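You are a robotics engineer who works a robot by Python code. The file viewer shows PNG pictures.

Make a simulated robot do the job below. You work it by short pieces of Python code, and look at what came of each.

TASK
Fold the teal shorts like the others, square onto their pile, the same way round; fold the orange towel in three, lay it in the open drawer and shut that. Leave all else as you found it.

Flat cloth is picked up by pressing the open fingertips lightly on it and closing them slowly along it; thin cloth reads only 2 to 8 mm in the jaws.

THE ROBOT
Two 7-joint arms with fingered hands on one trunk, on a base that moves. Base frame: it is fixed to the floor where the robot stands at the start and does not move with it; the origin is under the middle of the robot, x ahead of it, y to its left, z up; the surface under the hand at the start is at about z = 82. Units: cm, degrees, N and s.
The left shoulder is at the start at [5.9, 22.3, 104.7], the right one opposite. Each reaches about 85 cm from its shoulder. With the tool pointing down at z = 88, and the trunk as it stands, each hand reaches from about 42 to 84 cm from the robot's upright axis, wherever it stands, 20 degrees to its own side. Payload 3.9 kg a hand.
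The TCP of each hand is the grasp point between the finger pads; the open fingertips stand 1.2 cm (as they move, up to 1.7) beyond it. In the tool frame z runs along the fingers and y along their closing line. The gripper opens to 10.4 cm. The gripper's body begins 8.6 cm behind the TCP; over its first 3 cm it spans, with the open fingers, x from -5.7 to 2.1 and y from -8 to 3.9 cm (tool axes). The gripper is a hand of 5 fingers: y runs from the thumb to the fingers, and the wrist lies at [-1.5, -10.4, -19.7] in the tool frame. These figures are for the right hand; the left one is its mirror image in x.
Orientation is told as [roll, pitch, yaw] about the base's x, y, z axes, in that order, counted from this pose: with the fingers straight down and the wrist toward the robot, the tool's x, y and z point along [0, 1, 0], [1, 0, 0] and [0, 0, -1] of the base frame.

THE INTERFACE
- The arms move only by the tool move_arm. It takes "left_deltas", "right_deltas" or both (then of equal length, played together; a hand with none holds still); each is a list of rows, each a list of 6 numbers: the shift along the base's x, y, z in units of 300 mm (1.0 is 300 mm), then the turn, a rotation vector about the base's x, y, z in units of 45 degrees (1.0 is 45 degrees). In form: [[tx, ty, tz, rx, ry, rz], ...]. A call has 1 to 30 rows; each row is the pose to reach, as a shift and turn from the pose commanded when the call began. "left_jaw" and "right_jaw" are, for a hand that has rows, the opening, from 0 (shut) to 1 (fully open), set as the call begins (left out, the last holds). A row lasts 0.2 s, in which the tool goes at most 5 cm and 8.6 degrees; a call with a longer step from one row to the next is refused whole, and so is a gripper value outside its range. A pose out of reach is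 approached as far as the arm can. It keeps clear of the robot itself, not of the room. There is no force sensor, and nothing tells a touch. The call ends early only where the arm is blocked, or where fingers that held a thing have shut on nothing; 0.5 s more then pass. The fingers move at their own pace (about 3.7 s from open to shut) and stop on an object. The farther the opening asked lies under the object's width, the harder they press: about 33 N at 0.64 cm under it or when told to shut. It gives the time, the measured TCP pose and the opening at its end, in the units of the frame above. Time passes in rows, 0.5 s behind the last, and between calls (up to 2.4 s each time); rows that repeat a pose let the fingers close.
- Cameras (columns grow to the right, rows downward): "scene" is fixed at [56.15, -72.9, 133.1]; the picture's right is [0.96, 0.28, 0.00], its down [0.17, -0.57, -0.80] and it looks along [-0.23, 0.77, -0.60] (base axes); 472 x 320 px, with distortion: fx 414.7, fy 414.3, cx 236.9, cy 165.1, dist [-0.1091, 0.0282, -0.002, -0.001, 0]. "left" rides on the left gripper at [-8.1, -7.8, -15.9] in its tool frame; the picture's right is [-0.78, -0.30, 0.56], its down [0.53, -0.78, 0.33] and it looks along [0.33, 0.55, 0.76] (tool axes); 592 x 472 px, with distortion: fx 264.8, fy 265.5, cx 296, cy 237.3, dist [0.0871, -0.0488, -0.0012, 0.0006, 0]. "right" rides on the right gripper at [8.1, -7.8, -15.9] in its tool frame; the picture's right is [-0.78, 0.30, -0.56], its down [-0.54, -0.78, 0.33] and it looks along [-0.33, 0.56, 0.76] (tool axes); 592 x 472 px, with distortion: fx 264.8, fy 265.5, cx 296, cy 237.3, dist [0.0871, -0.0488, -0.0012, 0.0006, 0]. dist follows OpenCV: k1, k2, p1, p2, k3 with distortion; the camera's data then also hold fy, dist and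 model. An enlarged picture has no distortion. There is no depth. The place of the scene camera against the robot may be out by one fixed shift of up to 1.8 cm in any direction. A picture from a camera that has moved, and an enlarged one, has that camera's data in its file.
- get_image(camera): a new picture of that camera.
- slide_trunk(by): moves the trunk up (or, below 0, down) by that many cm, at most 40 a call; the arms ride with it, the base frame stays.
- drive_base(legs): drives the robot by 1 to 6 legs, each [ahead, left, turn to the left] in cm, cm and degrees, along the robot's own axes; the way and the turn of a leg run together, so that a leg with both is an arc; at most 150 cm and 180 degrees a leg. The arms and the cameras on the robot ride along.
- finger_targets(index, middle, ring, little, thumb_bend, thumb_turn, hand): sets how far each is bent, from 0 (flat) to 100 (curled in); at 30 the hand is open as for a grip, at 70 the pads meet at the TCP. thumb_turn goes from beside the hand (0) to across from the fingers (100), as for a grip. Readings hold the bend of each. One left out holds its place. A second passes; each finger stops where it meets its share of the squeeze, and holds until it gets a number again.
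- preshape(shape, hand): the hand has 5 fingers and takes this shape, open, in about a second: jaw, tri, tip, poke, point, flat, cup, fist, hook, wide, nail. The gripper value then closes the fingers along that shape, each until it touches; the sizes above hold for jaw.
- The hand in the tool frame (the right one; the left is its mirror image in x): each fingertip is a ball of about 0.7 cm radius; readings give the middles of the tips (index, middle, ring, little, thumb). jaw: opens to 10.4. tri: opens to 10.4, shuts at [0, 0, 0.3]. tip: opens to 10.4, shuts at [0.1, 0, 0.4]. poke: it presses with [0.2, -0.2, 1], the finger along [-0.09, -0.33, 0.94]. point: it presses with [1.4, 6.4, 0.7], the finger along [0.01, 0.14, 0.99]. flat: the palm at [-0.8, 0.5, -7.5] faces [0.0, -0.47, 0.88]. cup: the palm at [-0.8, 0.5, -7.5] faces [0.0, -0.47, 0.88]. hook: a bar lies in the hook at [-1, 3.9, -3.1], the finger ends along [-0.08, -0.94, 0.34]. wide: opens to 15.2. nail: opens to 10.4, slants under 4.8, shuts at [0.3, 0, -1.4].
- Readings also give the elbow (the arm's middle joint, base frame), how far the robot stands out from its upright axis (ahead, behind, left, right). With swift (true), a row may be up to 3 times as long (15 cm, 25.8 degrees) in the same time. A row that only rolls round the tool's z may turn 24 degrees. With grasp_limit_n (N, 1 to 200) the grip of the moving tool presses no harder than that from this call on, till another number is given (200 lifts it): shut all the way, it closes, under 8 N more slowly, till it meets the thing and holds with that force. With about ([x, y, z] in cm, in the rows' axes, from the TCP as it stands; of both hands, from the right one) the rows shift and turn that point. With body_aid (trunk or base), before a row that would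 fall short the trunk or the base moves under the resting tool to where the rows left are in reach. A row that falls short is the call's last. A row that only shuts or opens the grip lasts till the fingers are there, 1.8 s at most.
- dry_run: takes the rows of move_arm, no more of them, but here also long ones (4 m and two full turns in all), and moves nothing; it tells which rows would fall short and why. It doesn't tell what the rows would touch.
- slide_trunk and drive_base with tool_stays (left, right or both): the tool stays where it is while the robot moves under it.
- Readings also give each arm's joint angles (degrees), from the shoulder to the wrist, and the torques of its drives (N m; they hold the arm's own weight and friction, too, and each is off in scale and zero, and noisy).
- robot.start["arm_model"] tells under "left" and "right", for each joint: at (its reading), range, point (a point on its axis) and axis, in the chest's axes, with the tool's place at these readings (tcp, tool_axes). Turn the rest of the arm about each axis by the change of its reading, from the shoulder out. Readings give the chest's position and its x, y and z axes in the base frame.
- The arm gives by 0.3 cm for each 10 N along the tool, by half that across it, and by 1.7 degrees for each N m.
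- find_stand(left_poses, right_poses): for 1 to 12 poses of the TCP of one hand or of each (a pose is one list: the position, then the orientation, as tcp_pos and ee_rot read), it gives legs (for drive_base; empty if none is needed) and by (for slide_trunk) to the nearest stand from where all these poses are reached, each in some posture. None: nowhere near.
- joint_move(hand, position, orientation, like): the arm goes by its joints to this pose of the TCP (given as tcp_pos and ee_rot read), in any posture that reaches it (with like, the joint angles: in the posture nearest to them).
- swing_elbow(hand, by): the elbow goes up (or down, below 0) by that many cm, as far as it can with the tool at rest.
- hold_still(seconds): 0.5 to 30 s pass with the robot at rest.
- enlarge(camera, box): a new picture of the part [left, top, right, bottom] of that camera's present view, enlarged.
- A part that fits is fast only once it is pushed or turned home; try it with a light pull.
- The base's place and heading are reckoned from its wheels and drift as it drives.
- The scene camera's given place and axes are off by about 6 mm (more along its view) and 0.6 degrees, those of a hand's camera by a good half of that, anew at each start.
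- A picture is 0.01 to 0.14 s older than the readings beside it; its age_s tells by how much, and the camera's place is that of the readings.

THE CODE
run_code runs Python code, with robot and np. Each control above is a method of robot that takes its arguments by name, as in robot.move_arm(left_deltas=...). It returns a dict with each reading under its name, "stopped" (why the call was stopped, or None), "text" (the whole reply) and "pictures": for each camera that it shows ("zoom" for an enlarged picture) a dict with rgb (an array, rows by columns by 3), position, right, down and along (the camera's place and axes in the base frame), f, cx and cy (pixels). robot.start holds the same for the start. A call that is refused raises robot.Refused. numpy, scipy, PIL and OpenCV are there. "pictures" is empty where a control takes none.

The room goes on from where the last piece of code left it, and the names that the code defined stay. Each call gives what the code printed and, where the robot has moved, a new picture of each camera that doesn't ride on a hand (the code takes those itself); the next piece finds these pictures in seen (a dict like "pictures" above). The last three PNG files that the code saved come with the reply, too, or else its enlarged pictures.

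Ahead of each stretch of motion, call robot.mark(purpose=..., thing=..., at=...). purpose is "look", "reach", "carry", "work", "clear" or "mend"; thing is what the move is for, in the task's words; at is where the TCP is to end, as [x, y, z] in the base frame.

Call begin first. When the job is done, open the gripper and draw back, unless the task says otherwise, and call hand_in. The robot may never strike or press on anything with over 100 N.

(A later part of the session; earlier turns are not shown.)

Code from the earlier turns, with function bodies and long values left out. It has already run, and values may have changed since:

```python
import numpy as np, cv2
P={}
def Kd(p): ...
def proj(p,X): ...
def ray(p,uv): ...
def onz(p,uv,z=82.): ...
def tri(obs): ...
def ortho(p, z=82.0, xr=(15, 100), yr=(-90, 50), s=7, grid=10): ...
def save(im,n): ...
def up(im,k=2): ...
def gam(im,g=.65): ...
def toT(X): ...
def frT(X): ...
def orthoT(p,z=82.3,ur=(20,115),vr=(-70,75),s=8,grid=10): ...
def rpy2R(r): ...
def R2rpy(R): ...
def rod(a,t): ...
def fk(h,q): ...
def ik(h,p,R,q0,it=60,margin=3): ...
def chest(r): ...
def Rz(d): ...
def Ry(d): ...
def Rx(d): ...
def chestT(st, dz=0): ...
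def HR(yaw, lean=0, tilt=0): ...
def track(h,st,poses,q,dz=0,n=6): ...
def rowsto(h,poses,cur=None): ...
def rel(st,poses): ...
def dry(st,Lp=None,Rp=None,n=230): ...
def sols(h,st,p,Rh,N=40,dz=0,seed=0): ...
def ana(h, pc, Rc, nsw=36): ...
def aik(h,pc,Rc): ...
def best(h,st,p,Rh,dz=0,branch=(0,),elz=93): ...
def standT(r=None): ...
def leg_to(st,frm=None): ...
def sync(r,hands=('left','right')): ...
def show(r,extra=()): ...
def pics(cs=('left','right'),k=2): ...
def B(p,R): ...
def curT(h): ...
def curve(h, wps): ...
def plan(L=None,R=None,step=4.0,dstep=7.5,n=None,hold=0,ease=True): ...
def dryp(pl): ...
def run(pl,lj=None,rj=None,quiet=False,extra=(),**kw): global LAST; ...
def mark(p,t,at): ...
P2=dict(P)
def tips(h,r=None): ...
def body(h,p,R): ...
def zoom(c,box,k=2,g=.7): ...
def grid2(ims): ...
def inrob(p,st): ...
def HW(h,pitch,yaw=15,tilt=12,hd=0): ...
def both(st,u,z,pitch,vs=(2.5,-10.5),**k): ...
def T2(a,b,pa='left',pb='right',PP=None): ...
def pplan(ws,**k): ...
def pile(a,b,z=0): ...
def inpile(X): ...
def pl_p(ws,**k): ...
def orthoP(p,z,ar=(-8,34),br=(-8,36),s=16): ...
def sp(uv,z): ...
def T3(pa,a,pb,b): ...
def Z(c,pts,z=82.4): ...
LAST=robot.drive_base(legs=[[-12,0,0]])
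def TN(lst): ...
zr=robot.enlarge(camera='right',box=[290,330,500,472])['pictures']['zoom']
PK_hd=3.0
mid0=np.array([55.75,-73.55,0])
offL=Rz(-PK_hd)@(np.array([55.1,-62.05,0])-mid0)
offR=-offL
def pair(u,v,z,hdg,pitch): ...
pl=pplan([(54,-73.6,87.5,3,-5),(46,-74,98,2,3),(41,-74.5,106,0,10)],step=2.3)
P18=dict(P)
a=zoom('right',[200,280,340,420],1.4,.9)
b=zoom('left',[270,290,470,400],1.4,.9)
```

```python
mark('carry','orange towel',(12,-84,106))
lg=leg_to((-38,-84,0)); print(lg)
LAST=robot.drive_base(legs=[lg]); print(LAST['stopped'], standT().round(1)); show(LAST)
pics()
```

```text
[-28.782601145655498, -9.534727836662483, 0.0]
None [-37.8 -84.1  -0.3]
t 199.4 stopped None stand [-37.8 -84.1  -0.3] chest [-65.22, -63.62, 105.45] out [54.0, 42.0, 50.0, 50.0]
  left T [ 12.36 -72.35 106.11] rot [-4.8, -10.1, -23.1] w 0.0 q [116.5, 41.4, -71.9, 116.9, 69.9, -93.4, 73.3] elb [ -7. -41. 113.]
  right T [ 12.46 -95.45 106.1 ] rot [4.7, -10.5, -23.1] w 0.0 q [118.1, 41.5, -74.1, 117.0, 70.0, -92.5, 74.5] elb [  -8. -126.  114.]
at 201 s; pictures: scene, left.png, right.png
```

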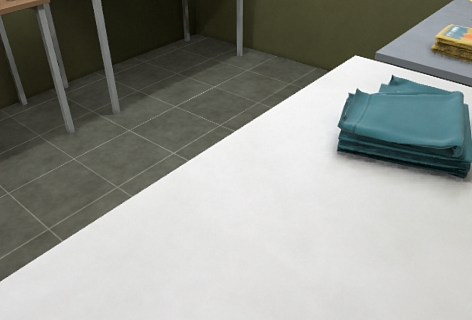

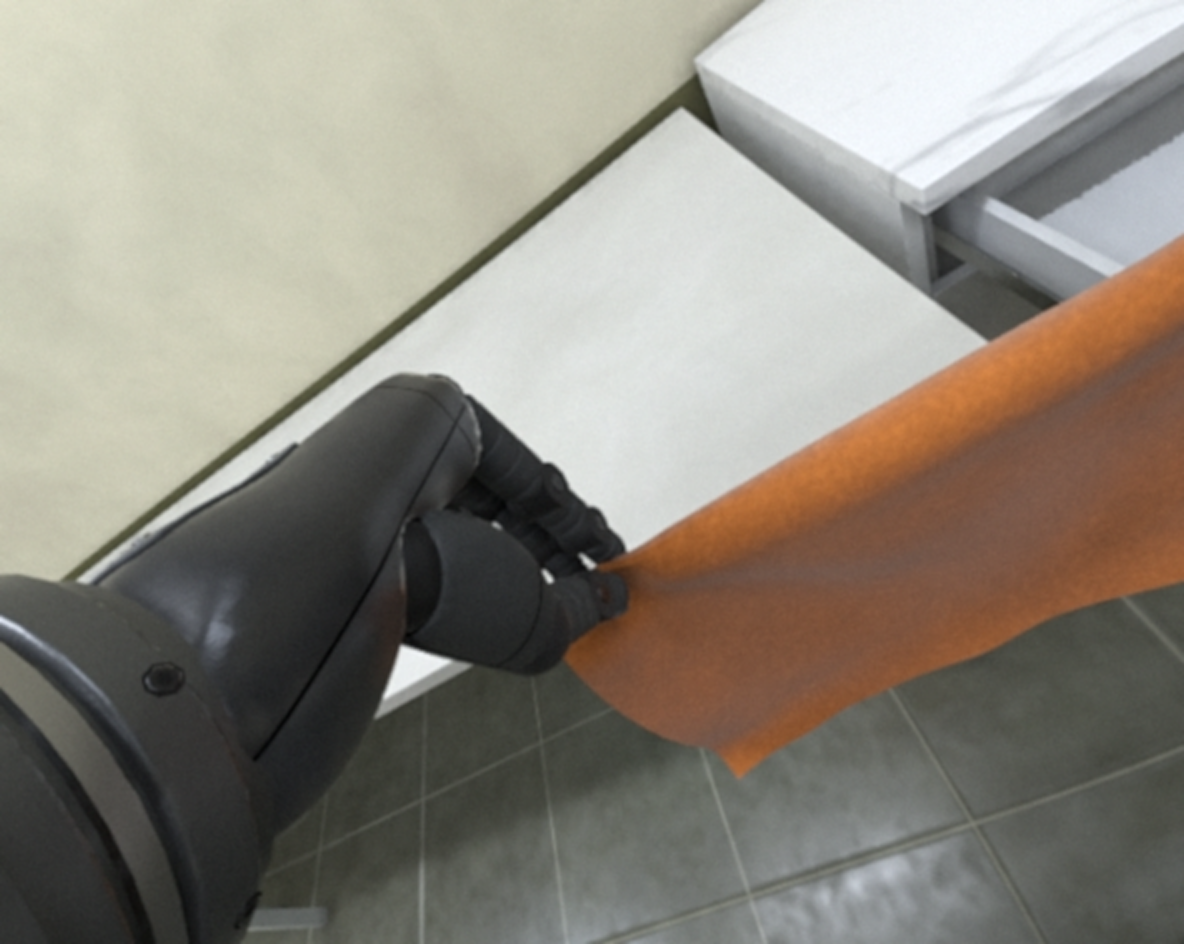

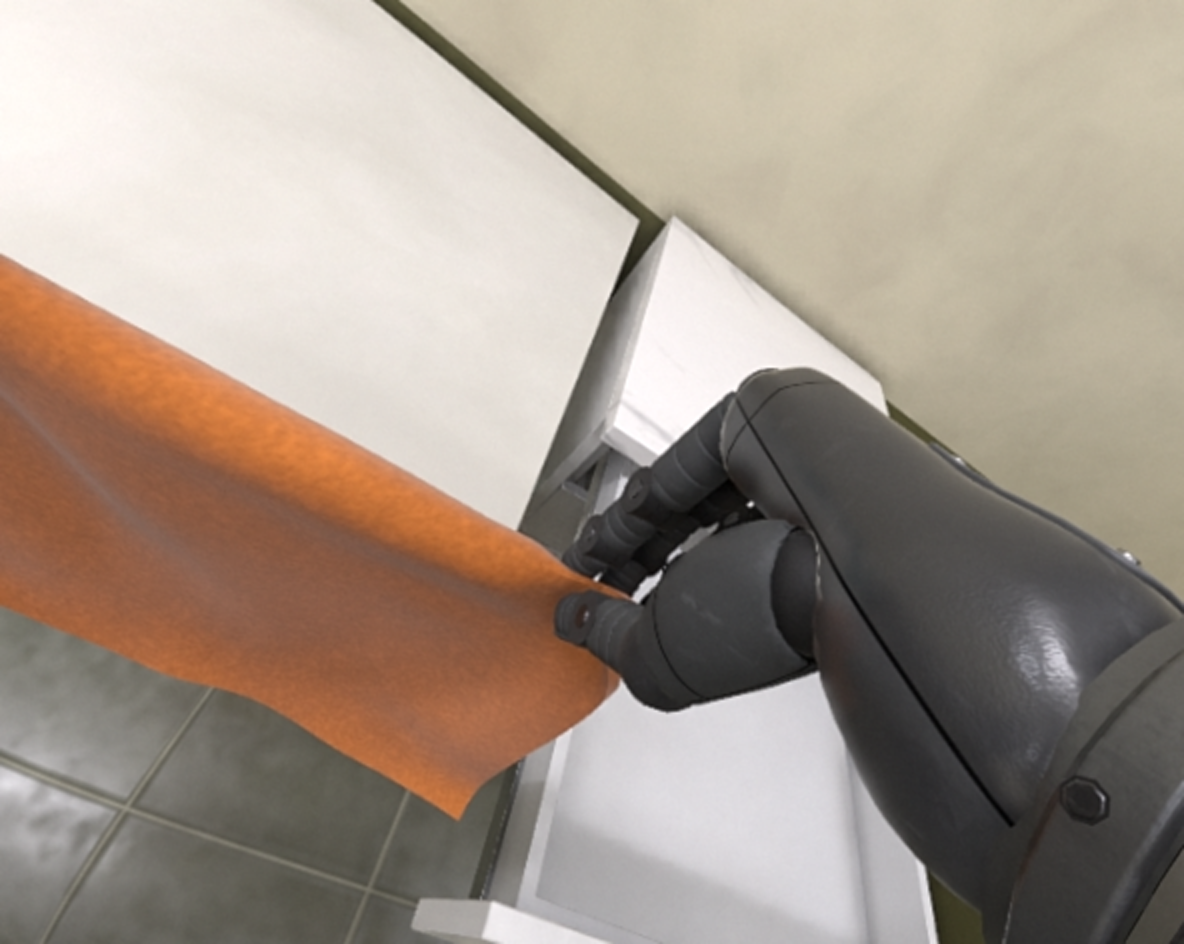

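```python
sync(LAST)
P1={c:P[c] for c in ('left','right')}
print([ (c,toT(P[c]['position']).round(1)) for c in P1])
# bottom edge of the towel as ray intersections at several heights
bl=[(740,778),(800,745),(850,713),(900,688),(960,663),(1010,640),(1060,614),(1120,597),(1180,580)]
br=[(460,820),(400,785),(330,745),(260,700),(200,685),(150,670),(80,638),(5,607)]
for z in (92,90,88,86,84,68):
    print(z,'L',Z('left',bl,z)); print(z,'R',Z('right',br,z))
a=orthoT(P['right'],80,(-15,60),(-170,-90),10,10); save(a,'o1.png')
```

```text
[('left', array([  1.8, -79.1, 120.9])), ('right', array([  1.8, -88.6, 120.9]))]
92 L [[8.1, -70.5], [8.5, -73.9], [8.9, -76.6], [9.1, -79.0], [9.1, -81.7], [9.2, -83.9], [9.4, -86.0], [9.1, -88.1], [8.8, -90.1]]
92 R [[6.9, -98.6], [7.3, -95.3], [7.8, -91.7], [8.5, -88.1], [8.3, -85.7], [8.1, -83.8], [8.3, -81.1], [8.3, -78.3]]
90 L [[8.6, -69.9], [8.9, -73.5], [9.4, -76.4], [9.6, -79.0], [9.6, -81.9], [9.7, -84.2], [9.9, -86.5], [9.6, -88.7], [9.3, -90.9]]
90 R [[7.2, -99.3], [7.7, -95.8], [8.3, -91.9], [9.0, -88.1], [8.7, -85.6], [8.6, -83.5], [8.7, -80.6], [8.7, -77.6]]
88 L [[9.0, -69.4], [9.4, -73.1], [9.9, -76.2], [10.1, -79.0], [10.1, -82.1], [10.2, -84.5], [10.4, -87.0], [10.1, -89.4], [9.7, -91.6]]
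88 R [[7.6, -100.0], [8.1, -96.2], [8.7, -92.1], [9.4, -88.0], [9.1, -85.4], [9.0, -83.2], [9.2, -80.0], [9.2, -76.9]]
86 L [[9.5, -68.8], [9.8, -72.8], [10.4, -76.1], [10.6, -79.0], [10.6, -82.3], [10.7, -84.9], [10.9, -87.5], [10.6, -90.0], [10.2, -92.4]]
86 R [[7.9, -100.7], [8.5, -96.7], [9.1, -92.3], [9.9, -88.0], [9.6, -85.2], [9.4, -82.9], [9.6, -79.5], [9.6, -76.2]]
84 L [[9.9, -68.2], [10.3, -72.4], [10.9, -75.9], [11.1, -79.0], [11.1, -82.4], [11.2, -85.2], [11.5, -87.9], [11.1, -90.6], [10.7, -93.2]]
84 R [[8.2, -101.4], [8.8, -97.2], [9.5, -92.5], [10.4, -88.0], [10.0, -85.0], [9.9, -82.5], [10.1, -79.0], [10.1, -75.5]]
68 L [[13.4, -63.4], [14.0, -69.5], [14.8, -74.5], [15.1, -79.0], [15.1, -83.9], [15.3, -87.8], [15.7, -91.8], [15.1, -95.6], [14.5, -99.3]]
68 R [[11.0, -107.0], [11.9, -100.9], [12.8, -94.2], [14.1, -87.7], [13.6, -83.4], [13.4, -79.9], [13.7, -74.9], [13.7, -69.8]]
at 201 s; pictures: o1.png
```

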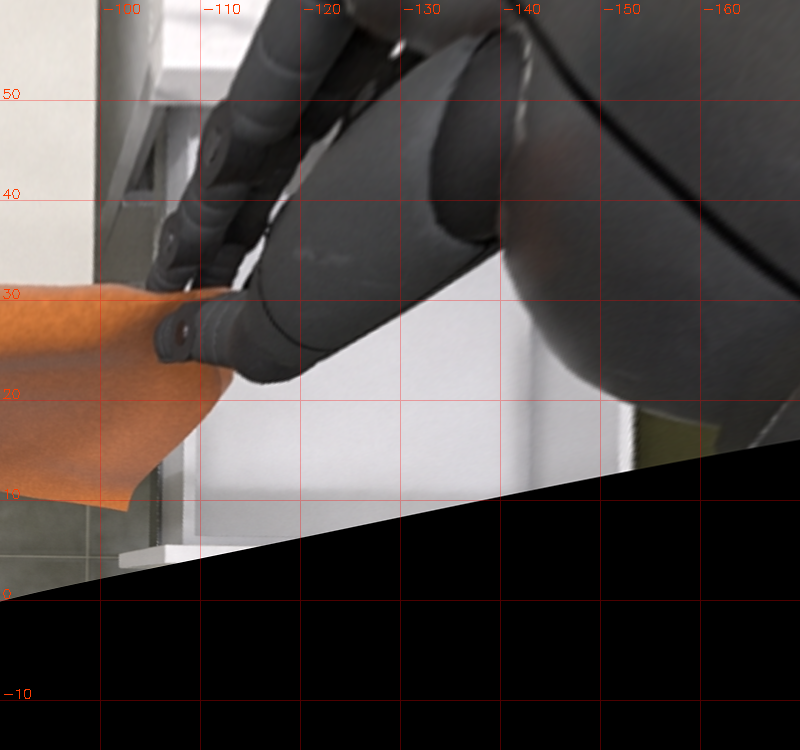

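```python
def rayT(p,px): 
    return toT(p['position']), toT(ray(p,[np.array(px,float)/2-.25])[0])
def onU(p,px,u):
    o,d=rayT(p,px); return (o+d*(u-o[0])/d[0]).round(1)
def onV(p,px,v):
    o,d=rayT(p,px); return (o+d*(v-o[1])/d[1]).round(1)
def onZ(p,px,z):
    o,d=rayT(p,px); return (o+d*(z-o[2])/d[2]).round(1)
R_=P['right']; L_=P['left']
print('table far corner',onZ(R_,(640,220),82.1),onZ(L_,(681,108),82.1))
print('slab far-left',TN([(R_,(674,215)),(L_,(697,62))]), onZ(R_,(674,215),87), onZ(L_,(697,62),87))
print('slab far right',onZ(R_,(880,380),87))
for px in [(390,0),(660,215),(890,400),(930,440),(1183,600),(1183,300),(1183,0)]:
    print(px,onU(R_,px,112),rayT(R_,px)[1].round(2))
for px in [(935,870),(980,930),(945,940)]:
    print(px,[onV(R_,px,v).tolist() for v in(-180,-200,-230,-260)])
save(gam(up(R_['rgb'],2),.6),'r.png')
save(zoom('right',[400,380,592,472],2,.5),'z.png')
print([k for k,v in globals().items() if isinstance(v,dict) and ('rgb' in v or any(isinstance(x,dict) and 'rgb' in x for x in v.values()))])
```

```text
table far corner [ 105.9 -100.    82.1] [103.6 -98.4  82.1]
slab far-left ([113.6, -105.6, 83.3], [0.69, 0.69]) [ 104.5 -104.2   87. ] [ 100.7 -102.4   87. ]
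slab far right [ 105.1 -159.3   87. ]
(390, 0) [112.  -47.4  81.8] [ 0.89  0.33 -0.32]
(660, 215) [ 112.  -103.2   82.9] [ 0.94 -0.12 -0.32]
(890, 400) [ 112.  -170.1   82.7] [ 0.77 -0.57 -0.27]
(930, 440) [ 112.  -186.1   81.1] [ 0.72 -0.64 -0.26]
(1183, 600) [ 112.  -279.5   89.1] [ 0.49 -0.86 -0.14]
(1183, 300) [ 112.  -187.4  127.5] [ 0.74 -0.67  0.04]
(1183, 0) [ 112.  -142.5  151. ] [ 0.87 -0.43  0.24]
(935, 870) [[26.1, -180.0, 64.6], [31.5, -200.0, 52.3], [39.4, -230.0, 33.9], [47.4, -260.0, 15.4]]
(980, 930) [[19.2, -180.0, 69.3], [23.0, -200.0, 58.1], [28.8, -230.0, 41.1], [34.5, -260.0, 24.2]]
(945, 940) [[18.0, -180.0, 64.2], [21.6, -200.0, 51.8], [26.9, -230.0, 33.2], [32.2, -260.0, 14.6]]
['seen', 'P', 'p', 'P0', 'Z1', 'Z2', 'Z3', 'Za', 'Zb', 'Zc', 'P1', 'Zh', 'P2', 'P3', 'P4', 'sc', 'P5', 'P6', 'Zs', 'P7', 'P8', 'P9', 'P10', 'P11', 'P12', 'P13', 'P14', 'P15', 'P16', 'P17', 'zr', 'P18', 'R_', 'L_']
at 202 s; pictures: r.png, z.png
```

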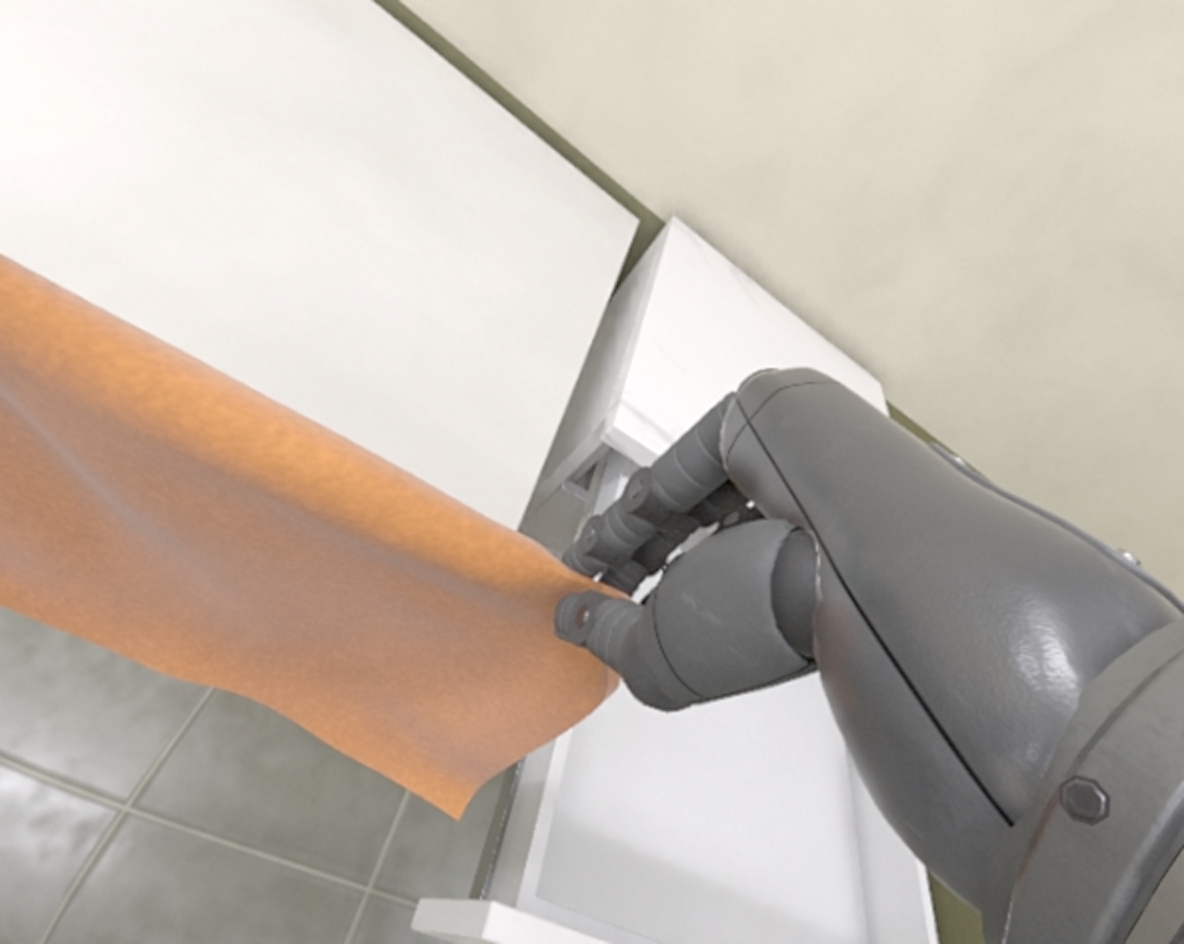

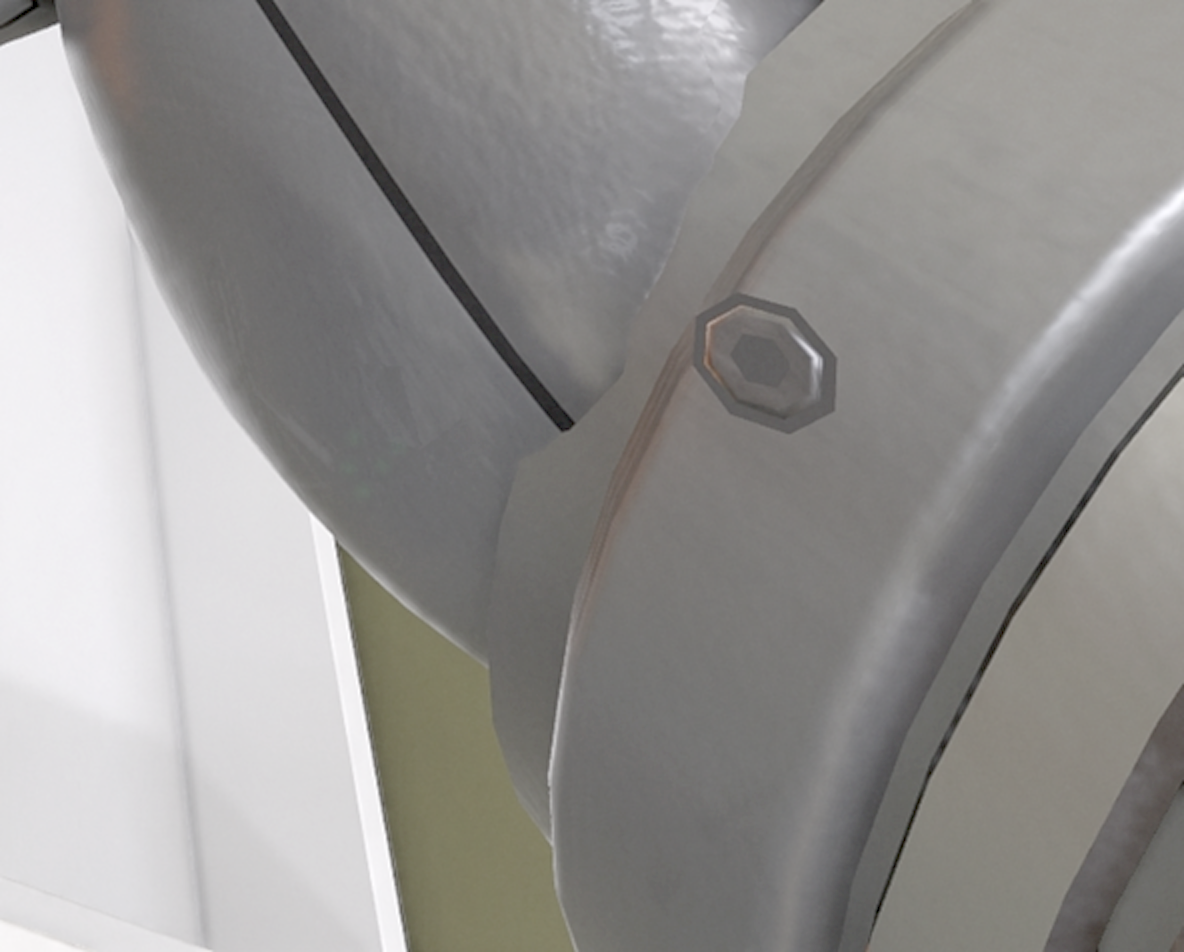

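```python
names=['P0','P2','P3','P4','P5','P6','P7','P8','P9','P10','P11','P12','P13','P14','P15','P16','P17','P18']
ims=[]
for n in names:
    d=globals()[n]
    if 'right' in d and isinstance(d['right'],dict):
        p=d['right']; print(n,toT(p['position']).round(0),toT(p['along']).round(2))
        im=gam(np.ascontiguousarray(cv2.resize(p['rgb'],(395,315))),.7).copy(); cv2.putText(im,n,(5,20),0,.7,(255,0,0),2); ims.append(im)
while len(ims)%4: ims.append(np.zeros_like(ims[0]))
save(np.vstack([np.hstack(ims[i:i+4]) for i in range(0,len(ims),4)]),'m.png')
```

```text
P0 [ 39. -18. 119.] [ 0.64 -0.1  -0.76]
P2 [ 18. -55. 119.] [ 0.38 -0.53 -0.76]
P3 [ 27. -49. 100.] [ 0.52  0.56 -0.65]
P4 [ 27. -34. 112.] [ 0.52  0.51 -0.69]
P5 [ 27. -17. 123.] [ 0.56  0.46 -0.69]
P6 [ 28.  10. 102.] [ 0.56  0.31 -0.77]
P7 [ 27.  12. 107.] [ 0.65  0.45 -0.62]
P8 [ 29. -12. 116.] [ 0.82  0.04 -0.57]
P9 [ 72.  -7. 105.] [ 0.66 -0.05 -0.75]
P10 [21. -5. 99.] [ 0.96 -0.04 -0.28]
P11 [ 21.  -3. 111.] [ 0.73 -0.14 -0.67]
P12 [ 46.  -1. 105.] [ 0.59 -0.25 -0.77]
P13 [ 34.  31. 125.] [ 0.78 -0.02 -0.62]
P14 [ 36.  28. 116.] [ 0.69 -0.07 -0.72]
P15 [ 23. -81. 117.] [ 0.64 -0.27 -0.72]
P16 [ 34. -80. 116.] [ 0.53 -0.27 -0.81]
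P17 [ 34. -79. 112.] [ 0.61 -0.24 -0.75]
P18 [ 30. -79. 121.] [ 0.68 -0.27 -0.68]
at 202 s; pictures: m.png
```

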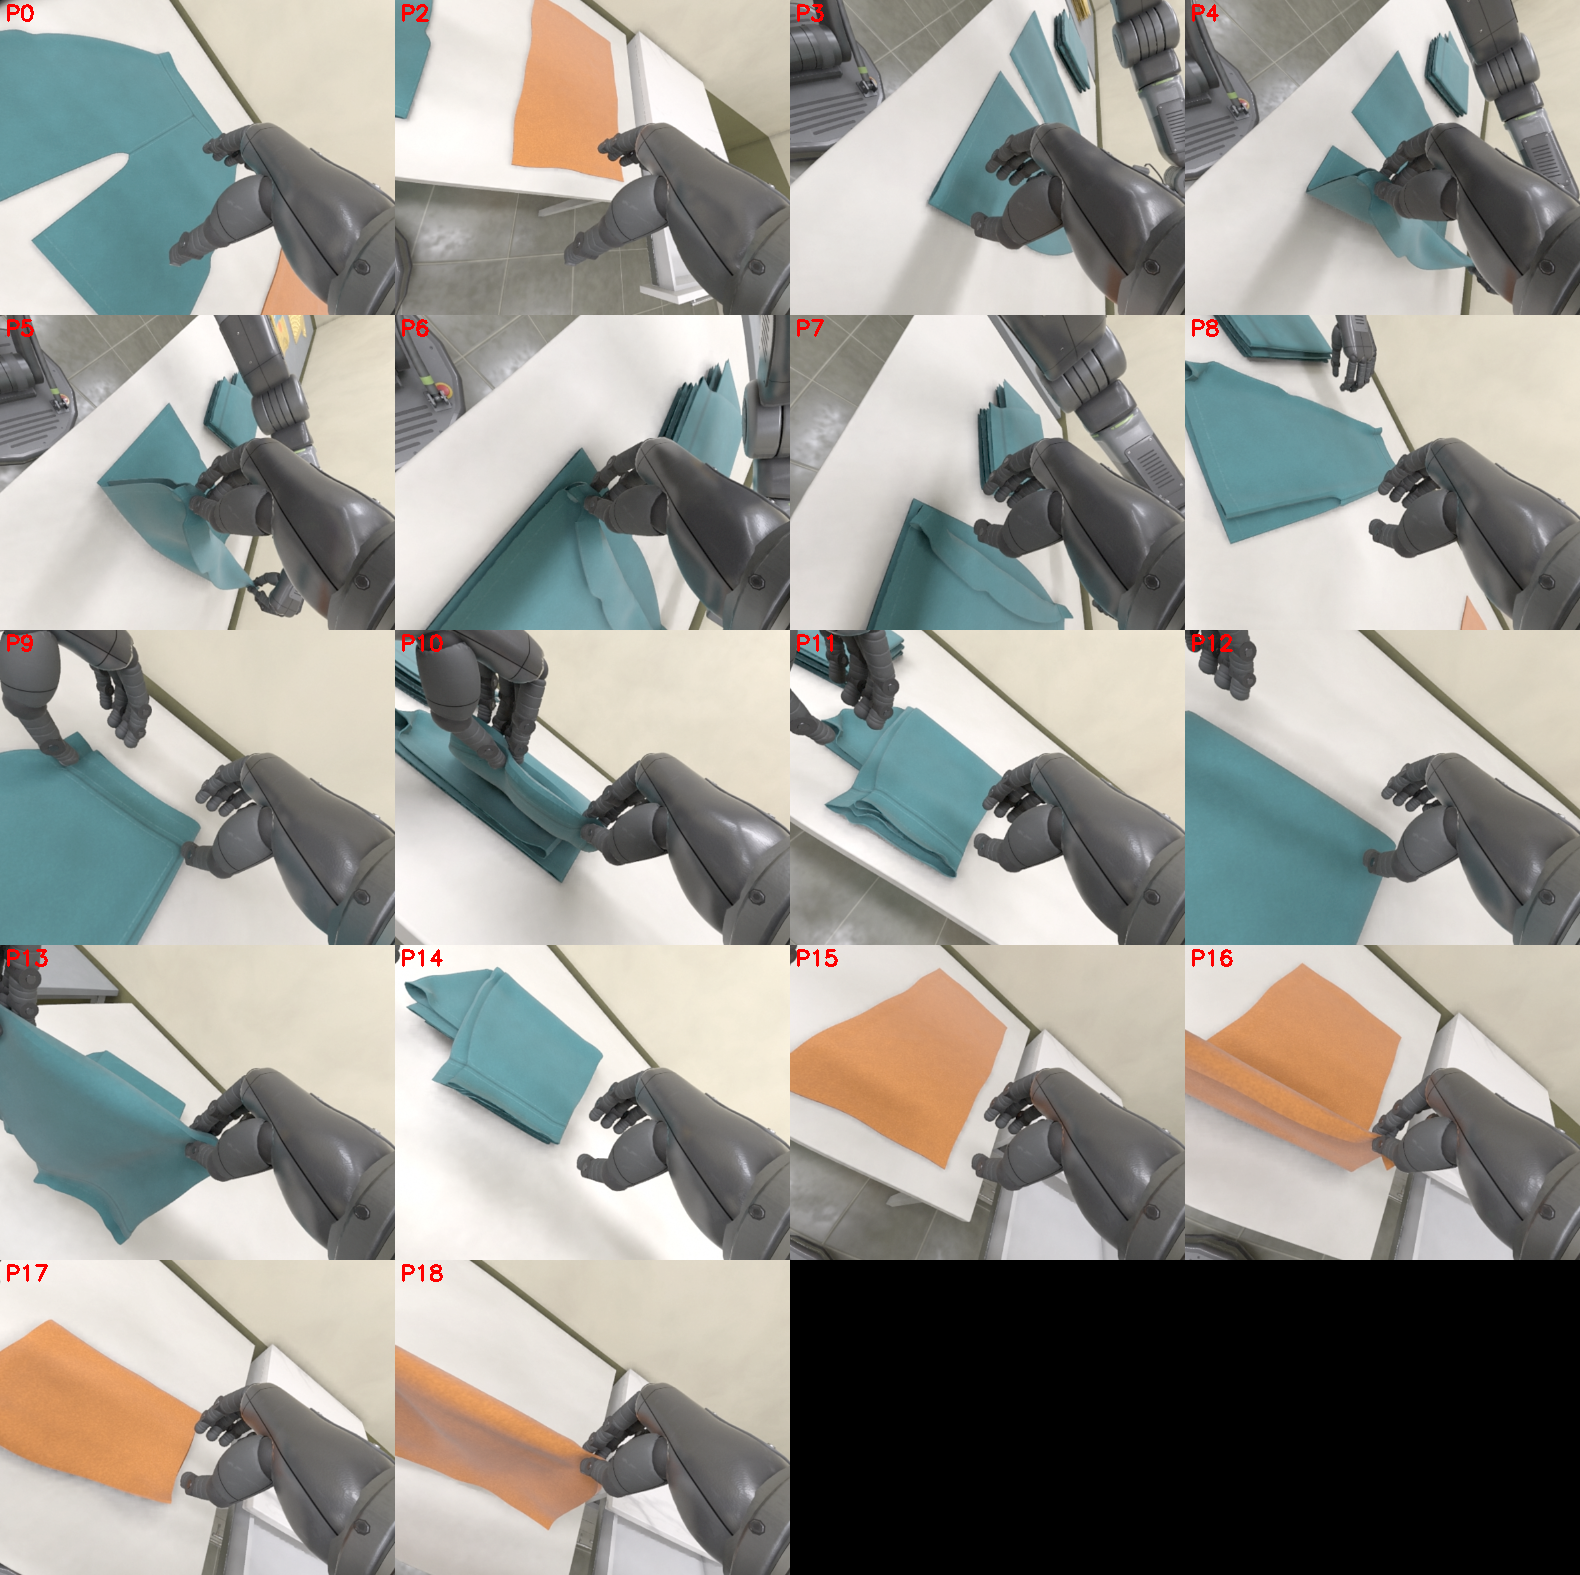

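```python
p2=P2['right']
print(onU(p2,(1118,405),112),onZ(p2,(1118,405),82.5))
save(gam(up(p2['rgb'],2),.8),'p2.png')
c=p2['rgb'][380:472,340:500]; save(up(c,7),'p2c.png')
```

```text
[ 112.  -321.4   79.7] [ 105.2 -302.3   82.5]
at 202 s; pictures: p2.png, p2c.png
```

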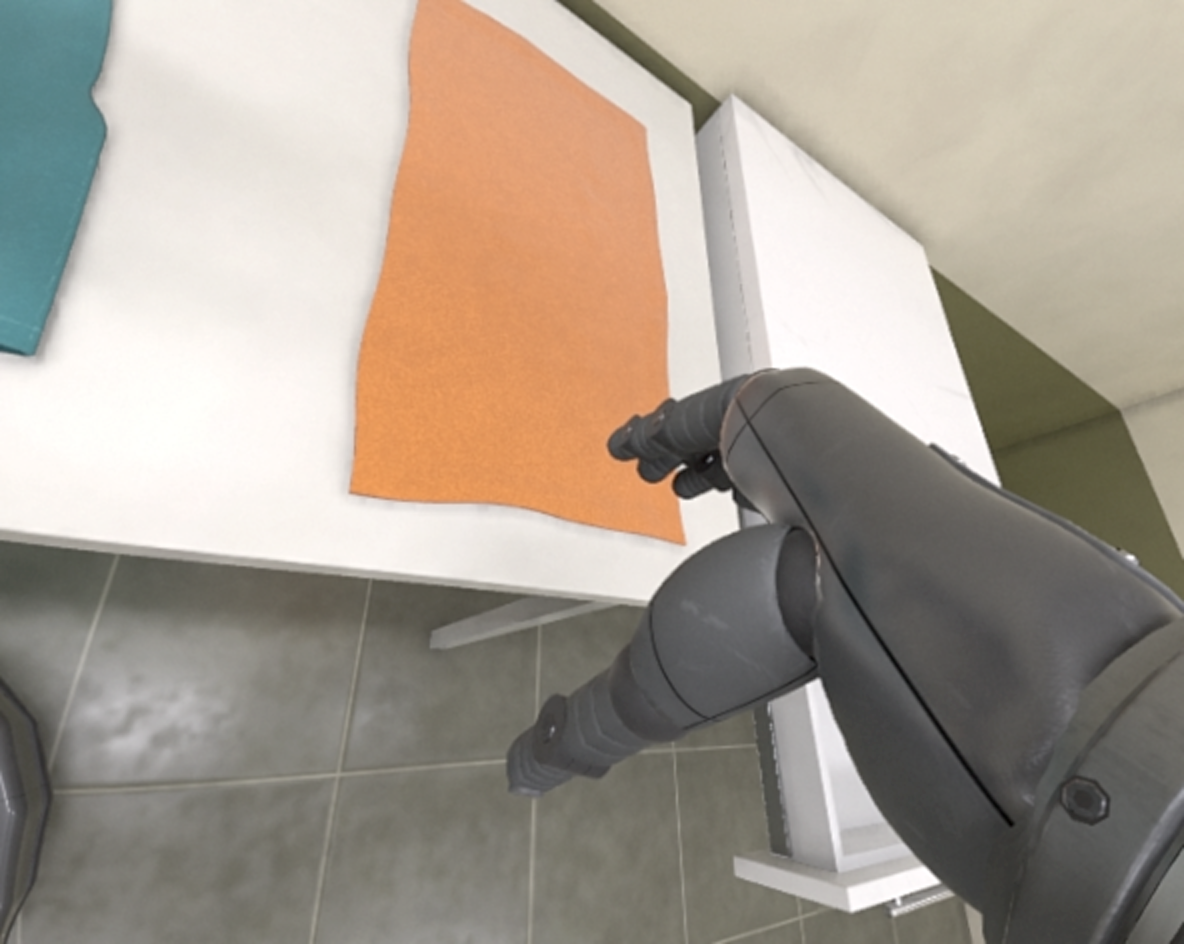

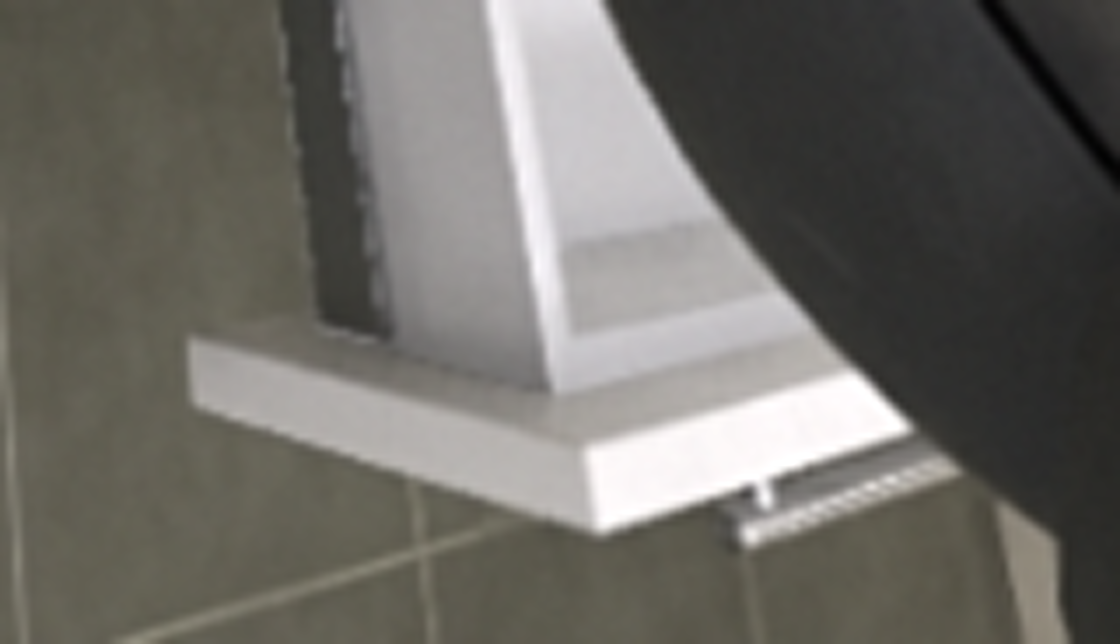

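```python
for px in [(968,905),(978,940),(965,935),(950,930),(900,935),(800,930)]:
    o,d=rayT(p2,px); print(px,onZ(p2,px,0),onV(p2,px,-180))
save(gam(up(p2['rgb'][430:472,420:510],12),.6),'p2c.png')
print('panel corner top', TN([(p2,(847,887)),(R_,(492,903))]), TN([(p2,(851,912)),(R_,(483,938))]))
print('panel corner bottom', TN([(p2,(734,856)),(R_,(420,899))]), TN([(p2,(735,877)),(R_,(412,928))]))
print('wall/panel',TN([(p2,(838,871)),(R_,(517,906))]))
print('handle end',[onZ(p2,(893,910),z).tolist() for z in (76,78,80)])
```

```text
(968, 905) [ -51.2 -282.9    0. ] [ -20.1 -180.    53.7]
(978, 940) [ -61.4 -284.4    0. ] [ -25.5 -180.    54.2]
(965, 935) [ -58.3 -276.9    0. ] [ -25.2 -180.    52. ]
(950, 930) [ -55.1 -268.4    0. ] [ -25.  -180.    49.3]
(900, 935) [ -50.3 -240.6    0. ] [ -28.2 -180.    38.8]
(800, 930) [ -40.1 -196.6   -0. ] [ -33.3 -180.    14. ]
panel corner top ([3.7, -103.5, 84.8], [1.58, 1.58]) ([2.1, -103.4, 84.9], [1.68, 1.68])
panel corner bottom ([3.7, -103.5, 72.2], [1.63, 1.63]) ([2.0, -103.7, 71.9], [1.75, 1.75])
wall/panel ([4.0, -106.1, 82.5], [1.71, 1.71])
handle end [[-4.7, -121.6, 76.0], [-3.6, -118.5, 78.0], [-2.6, -115.4, 80.0]]
at 202 s; pictures: p2c.png
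```

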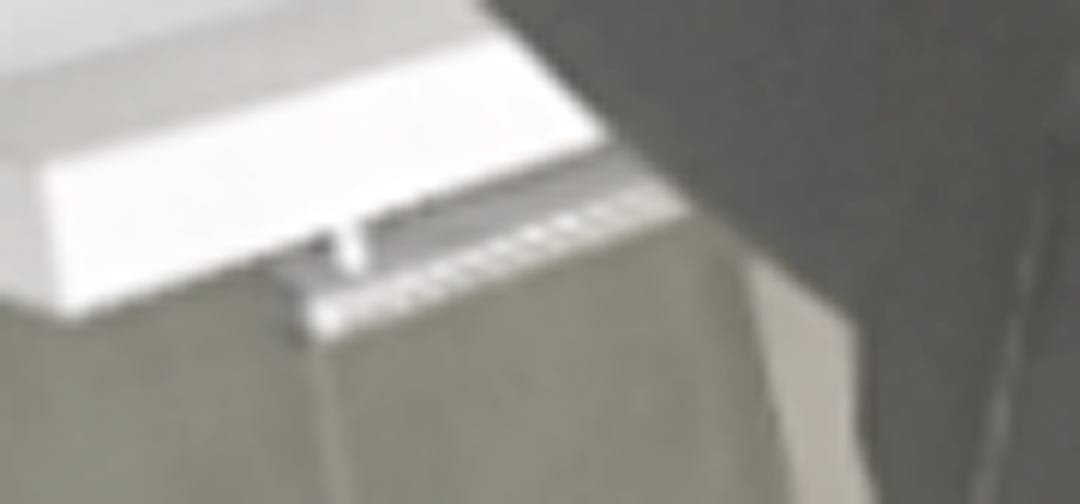

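```python
PA={c:P[c] for c in ('left','right')}
mark('carry','orange towel',(12.5,-130.5,106))
lg=leg_to((-37.8,-130.5,0)); print(lg)
LAST=robot.drive_base(legs=[lg]); print(LAST['stopped'], standT().round(1)); show(LAST)
pics()
```

```text
[0.15152184540170002, -46.385284617128214, 0.3000000000000007]
None [ -37.6 -130.1    0.5]
t 204.8 stopped None stand [ -37.6 -130.1    0.5] chest [-82.82, -106.38, 105.45] out [54.0, 42.0, 50.0, 50.0]
  left T [  12.55 -118.29  106.08] rot [-4.8, -10.0, -22.7] w 0.0 q [116.5, 41.4, -71.9, 116.8, 69.9, -93.4, 73.3] elb [ -7. -87. 113.]
  right T [  12.79 -141.4   106.03] rot [4.7, -10.4, -22.7] w 0.0 q [118.1, 41.5, -74.1, 116.9, 70.0, -92.5, 74.5] elb [  -7. -172.  114.]
at 205 s; pictures: scene, left.png, right.png
```

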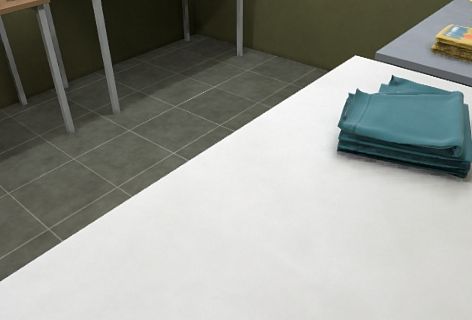

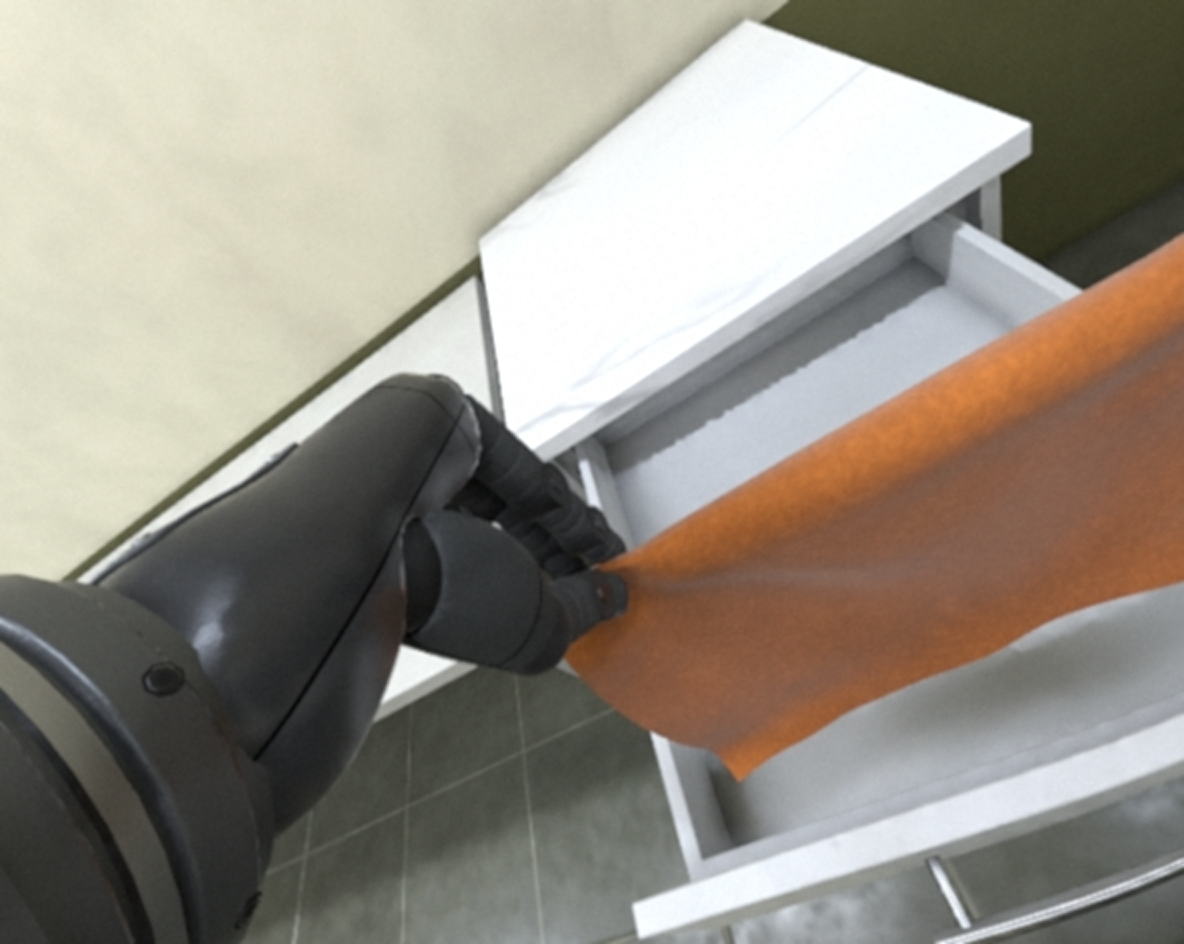

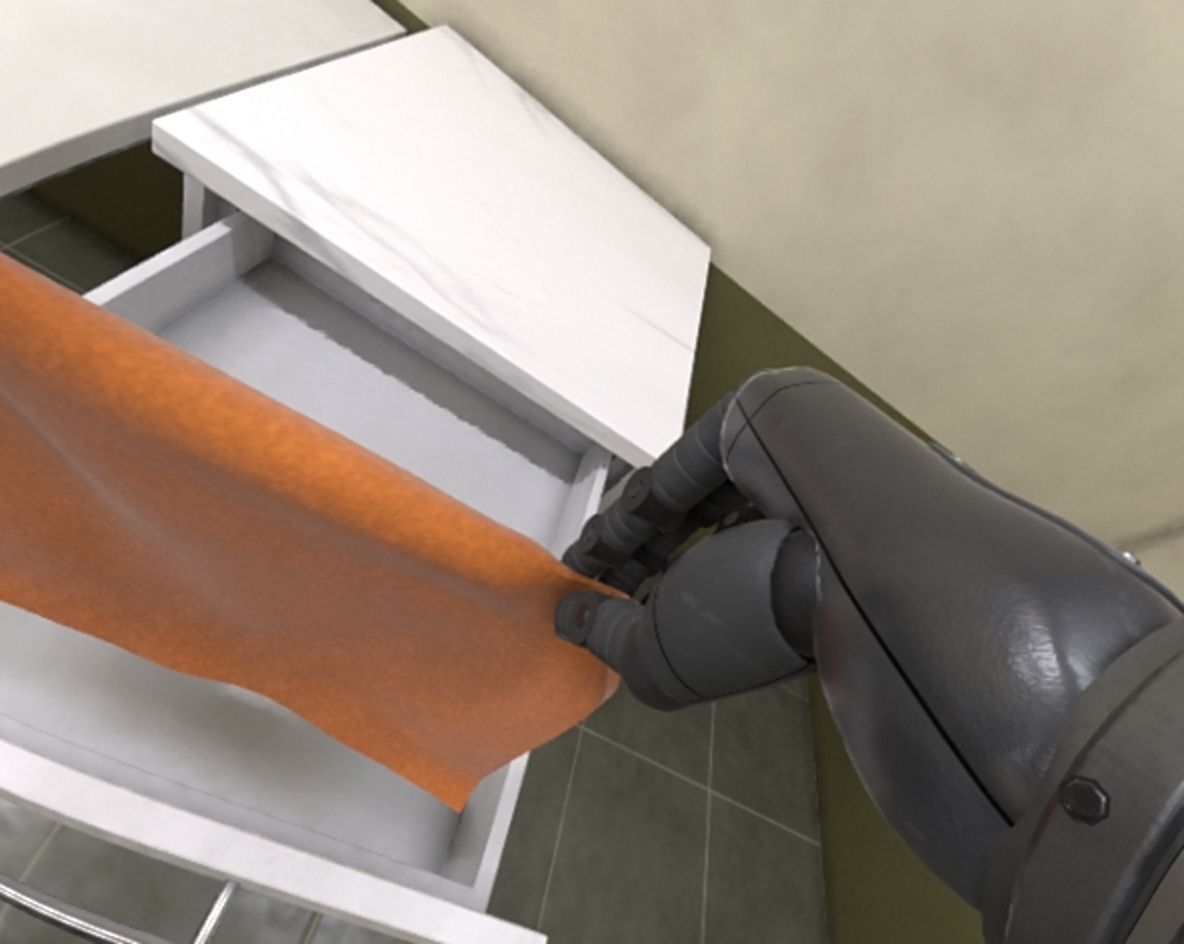

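```python
PB={c:P[c] for c in ('left','right')}
aL,aR,bL,bR=PA['left'],PA['right'],PB['left'],PB['right']
print('slab FL top',TN([(aL,(921,192)),(bR,(153,122))]),TN([(aR,(612,418)),(bR,(153,122))]))
print('slab FL bot',TN([(aL,(925,213)),(bR,(154,150))]),TN([(aR,(603,437)),(bR,(154,150))]))
print('slab BL',TN([(aL,(697,62)),(bL,(480,241))]),TN([(aR,(674,215)),(bR,(446,25))]))
print('slab BR',TN([(aR,(880,380)),(bR,(711,249))]),TN([(bL,(747,19)),(bR,(711,249))]))
print('floor BL',TN([(bL,(603,445)),(bR,(270,258))]),' BR',TN([(bL,(914,255)),(bR,(582,452))]))
print('panel TL in',TN([(bL,(633,905)),(aR,(492,903))]),' out',TN([(bL,(640,938)),(aR,(483,938))]))
print('floor FL',TN([(bL,(735,846)),(aR,(537,897))]))
print('wall/panel L',TN([(bL,(692,881)),(aR,(517,906))]))
for z in (72,73,74,75,76):
    print(z,'floor BL',onZ(bR,(270,258),z),onZ(bL,(603,445),z),'BR',onZ(bL,(914,255),z),onZ(bR,(582,452),z),'FL',onZ(bL,(735,846),z),'FR',onZ(bR,(443,872),z))
for z in (80,81,82,83):
    print(z,'rim FL',onZ(bL,(703,860),z),'FR',onZ(bR,(475,886),z),'BL',onZ(bR,(245,214),z),'BR',onZ(bL,(957,222),z))
for z in (83,84,85,86):
    print(z,'panel L',onZ(bL,(633,905),z),onZ(bL,(640,938),z),'R',onZ(bR,(547,936),z), 'slab',onZ(bR,(153,122),z+2.5),onZ(bL,(1031,124),z+2.5))
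a=orthoT(bL,84.8,(-12,60),(-170,-92),9,10); b=orthoT(bR,84.8,(-12,60),(-170,-92),9,10); save(np.hstack([a,b]),'o1.png')
a=orthoT(bL,74,(-12,60),(-170,-92),9,10); b=orthoT(bR,74,(-12,60),(-170,-92),9,10); save(np.hstack([a,b]),'o2.png')
```

```text
slab FL top ([46.0, -102.6, 85.6], [0.25, 0.25]) ([45.7, -103.0, 86.5], [0.22, 0.22])
slab FL bot ([46.1, -102.7, 83.2], [0.17, 0.17]) ([45.0, -103.5, 84.4], [0.03, 0.03])
slab BL ([104.5, -103.3, 86.1], [0.37, 0.37]) ([104.5, -104.2, 86.9], [0.06, 0.06])
slab BR ([104.1, -158.7, 87.1], [0.24, 0.24]) ([119.5, -162.4, 81.2], [0.39, 0.39])
floor BL ([56.2, -108.3, 70.9], [0.29, 0.29])  BR ([58.8, -153.2, 68.1], [0.26, 0.26])
panel TL in ([5.6, -104.9, 83.8], [0.44, 0.44])  out ([4.0, -104.9, 83.8], [0.45, 0.45])
floor FL ([7.2, -110.5, 78.4], [0.52, 0.52])
wall/panel L ([6.0, -107.9, 81.0], [0.41, 0.41])
72 floor BL [  54.6 -109.    72. ] [  55.5 -108.6   72. ] BR [  54.2 -151.    72. ] [  54.9 -151.9   72. ] FL [   8.6 -108.3   72. ] FR [   7.3 -151.5   72. ]
73 floor BL [  53.6 -109.5   73. ] [  54.4 -108.9   73. ] BR [  53.1 -150.5   73. ] [  53.8 -151.5   73. ] FL [   8.4 -108.6   73. ] FR [   7.2 -151.2   73. ]
74 floor BL [  52.5 -110.    74. ] [  53.3 -109.3   74. ] BR [  52.  -149.9   74. ] [  52.7 -151.2   74. ] FL [   8.3 -109.    74. ] FR [   7.1 -150.8   74. ]
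75 floor BL [  51.4 -110.6   75. ] [  52.2 -109.6   75. ] BR [  51.  -149.4   75. ] [  51.6 -150.8   75. ] FL [   8.2 -109.3   75. ] FR [   7.  -150.5   75. ]
76 floor BL [  50.3 -111.1   76. ] [  51.1 -109.9   76. ] BR [  49.9 -148.9   76. ] [  50.6 -150.5   76. ] FL [   8.  -109.7   76. ] FR [   6.9 -150.1   76. ]
80 rim FL [   7.4 -108.6   80. ] FR [   6.3 -151.1   80. ] BL [  49.4 -108.7   80. ] BR [  46.3 -151.1   80. ]
81 rim FL [   7.2 -109.    81. ] FR [   6.2 -150.7   81. ] BL [  48.3 -109.4   81. ] BR [  45.2 -150.5   81. ]
82 rim FL [   7.1 -109.4   82. ] FR [   6.1 -150.3   82. ] BL [  47.1 -110.    82. ] BR [  44.1 -149.9   82. ]
83 rim FL [   7.  -109.8   83. ] FR [   6.  -149.9   83. ] BL [  46.  -110.6   83. ] BR [  43.  -149.2   83. ]
83 panel L [   6.1 -104.4   83. ] [   4.5 -104.5   83. ] R [   4.9 -155.3   83. ] slab [  46.6 -102.3   85.5] [  45.5 -157.1   85.5]
84 panel L [   6. -105.   84.] [   4.5 -105.    84. ] R [   4.8 -154.7   84. ] slab [  45.3 -103.2   86.5] [  44.3 -156.2   86.5]
85 panel L [   5.9 -105.5   85. ] [   4.4 -105.5   85. ] R [   4.7 -154.2   85. ] slab [  44.1 -104.1   87.5] [  43.1 -155.3   87.5]
86 panel L [   5.8 -106.1   86. ] [   4.3 -106.1   86. ] R [   4.7 -153.6   86. ] slab [  42.8 -105.1   88.5] [  41.8 -154.4   88.5]
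at 205 s; pictures: o1.png, o2.png
```

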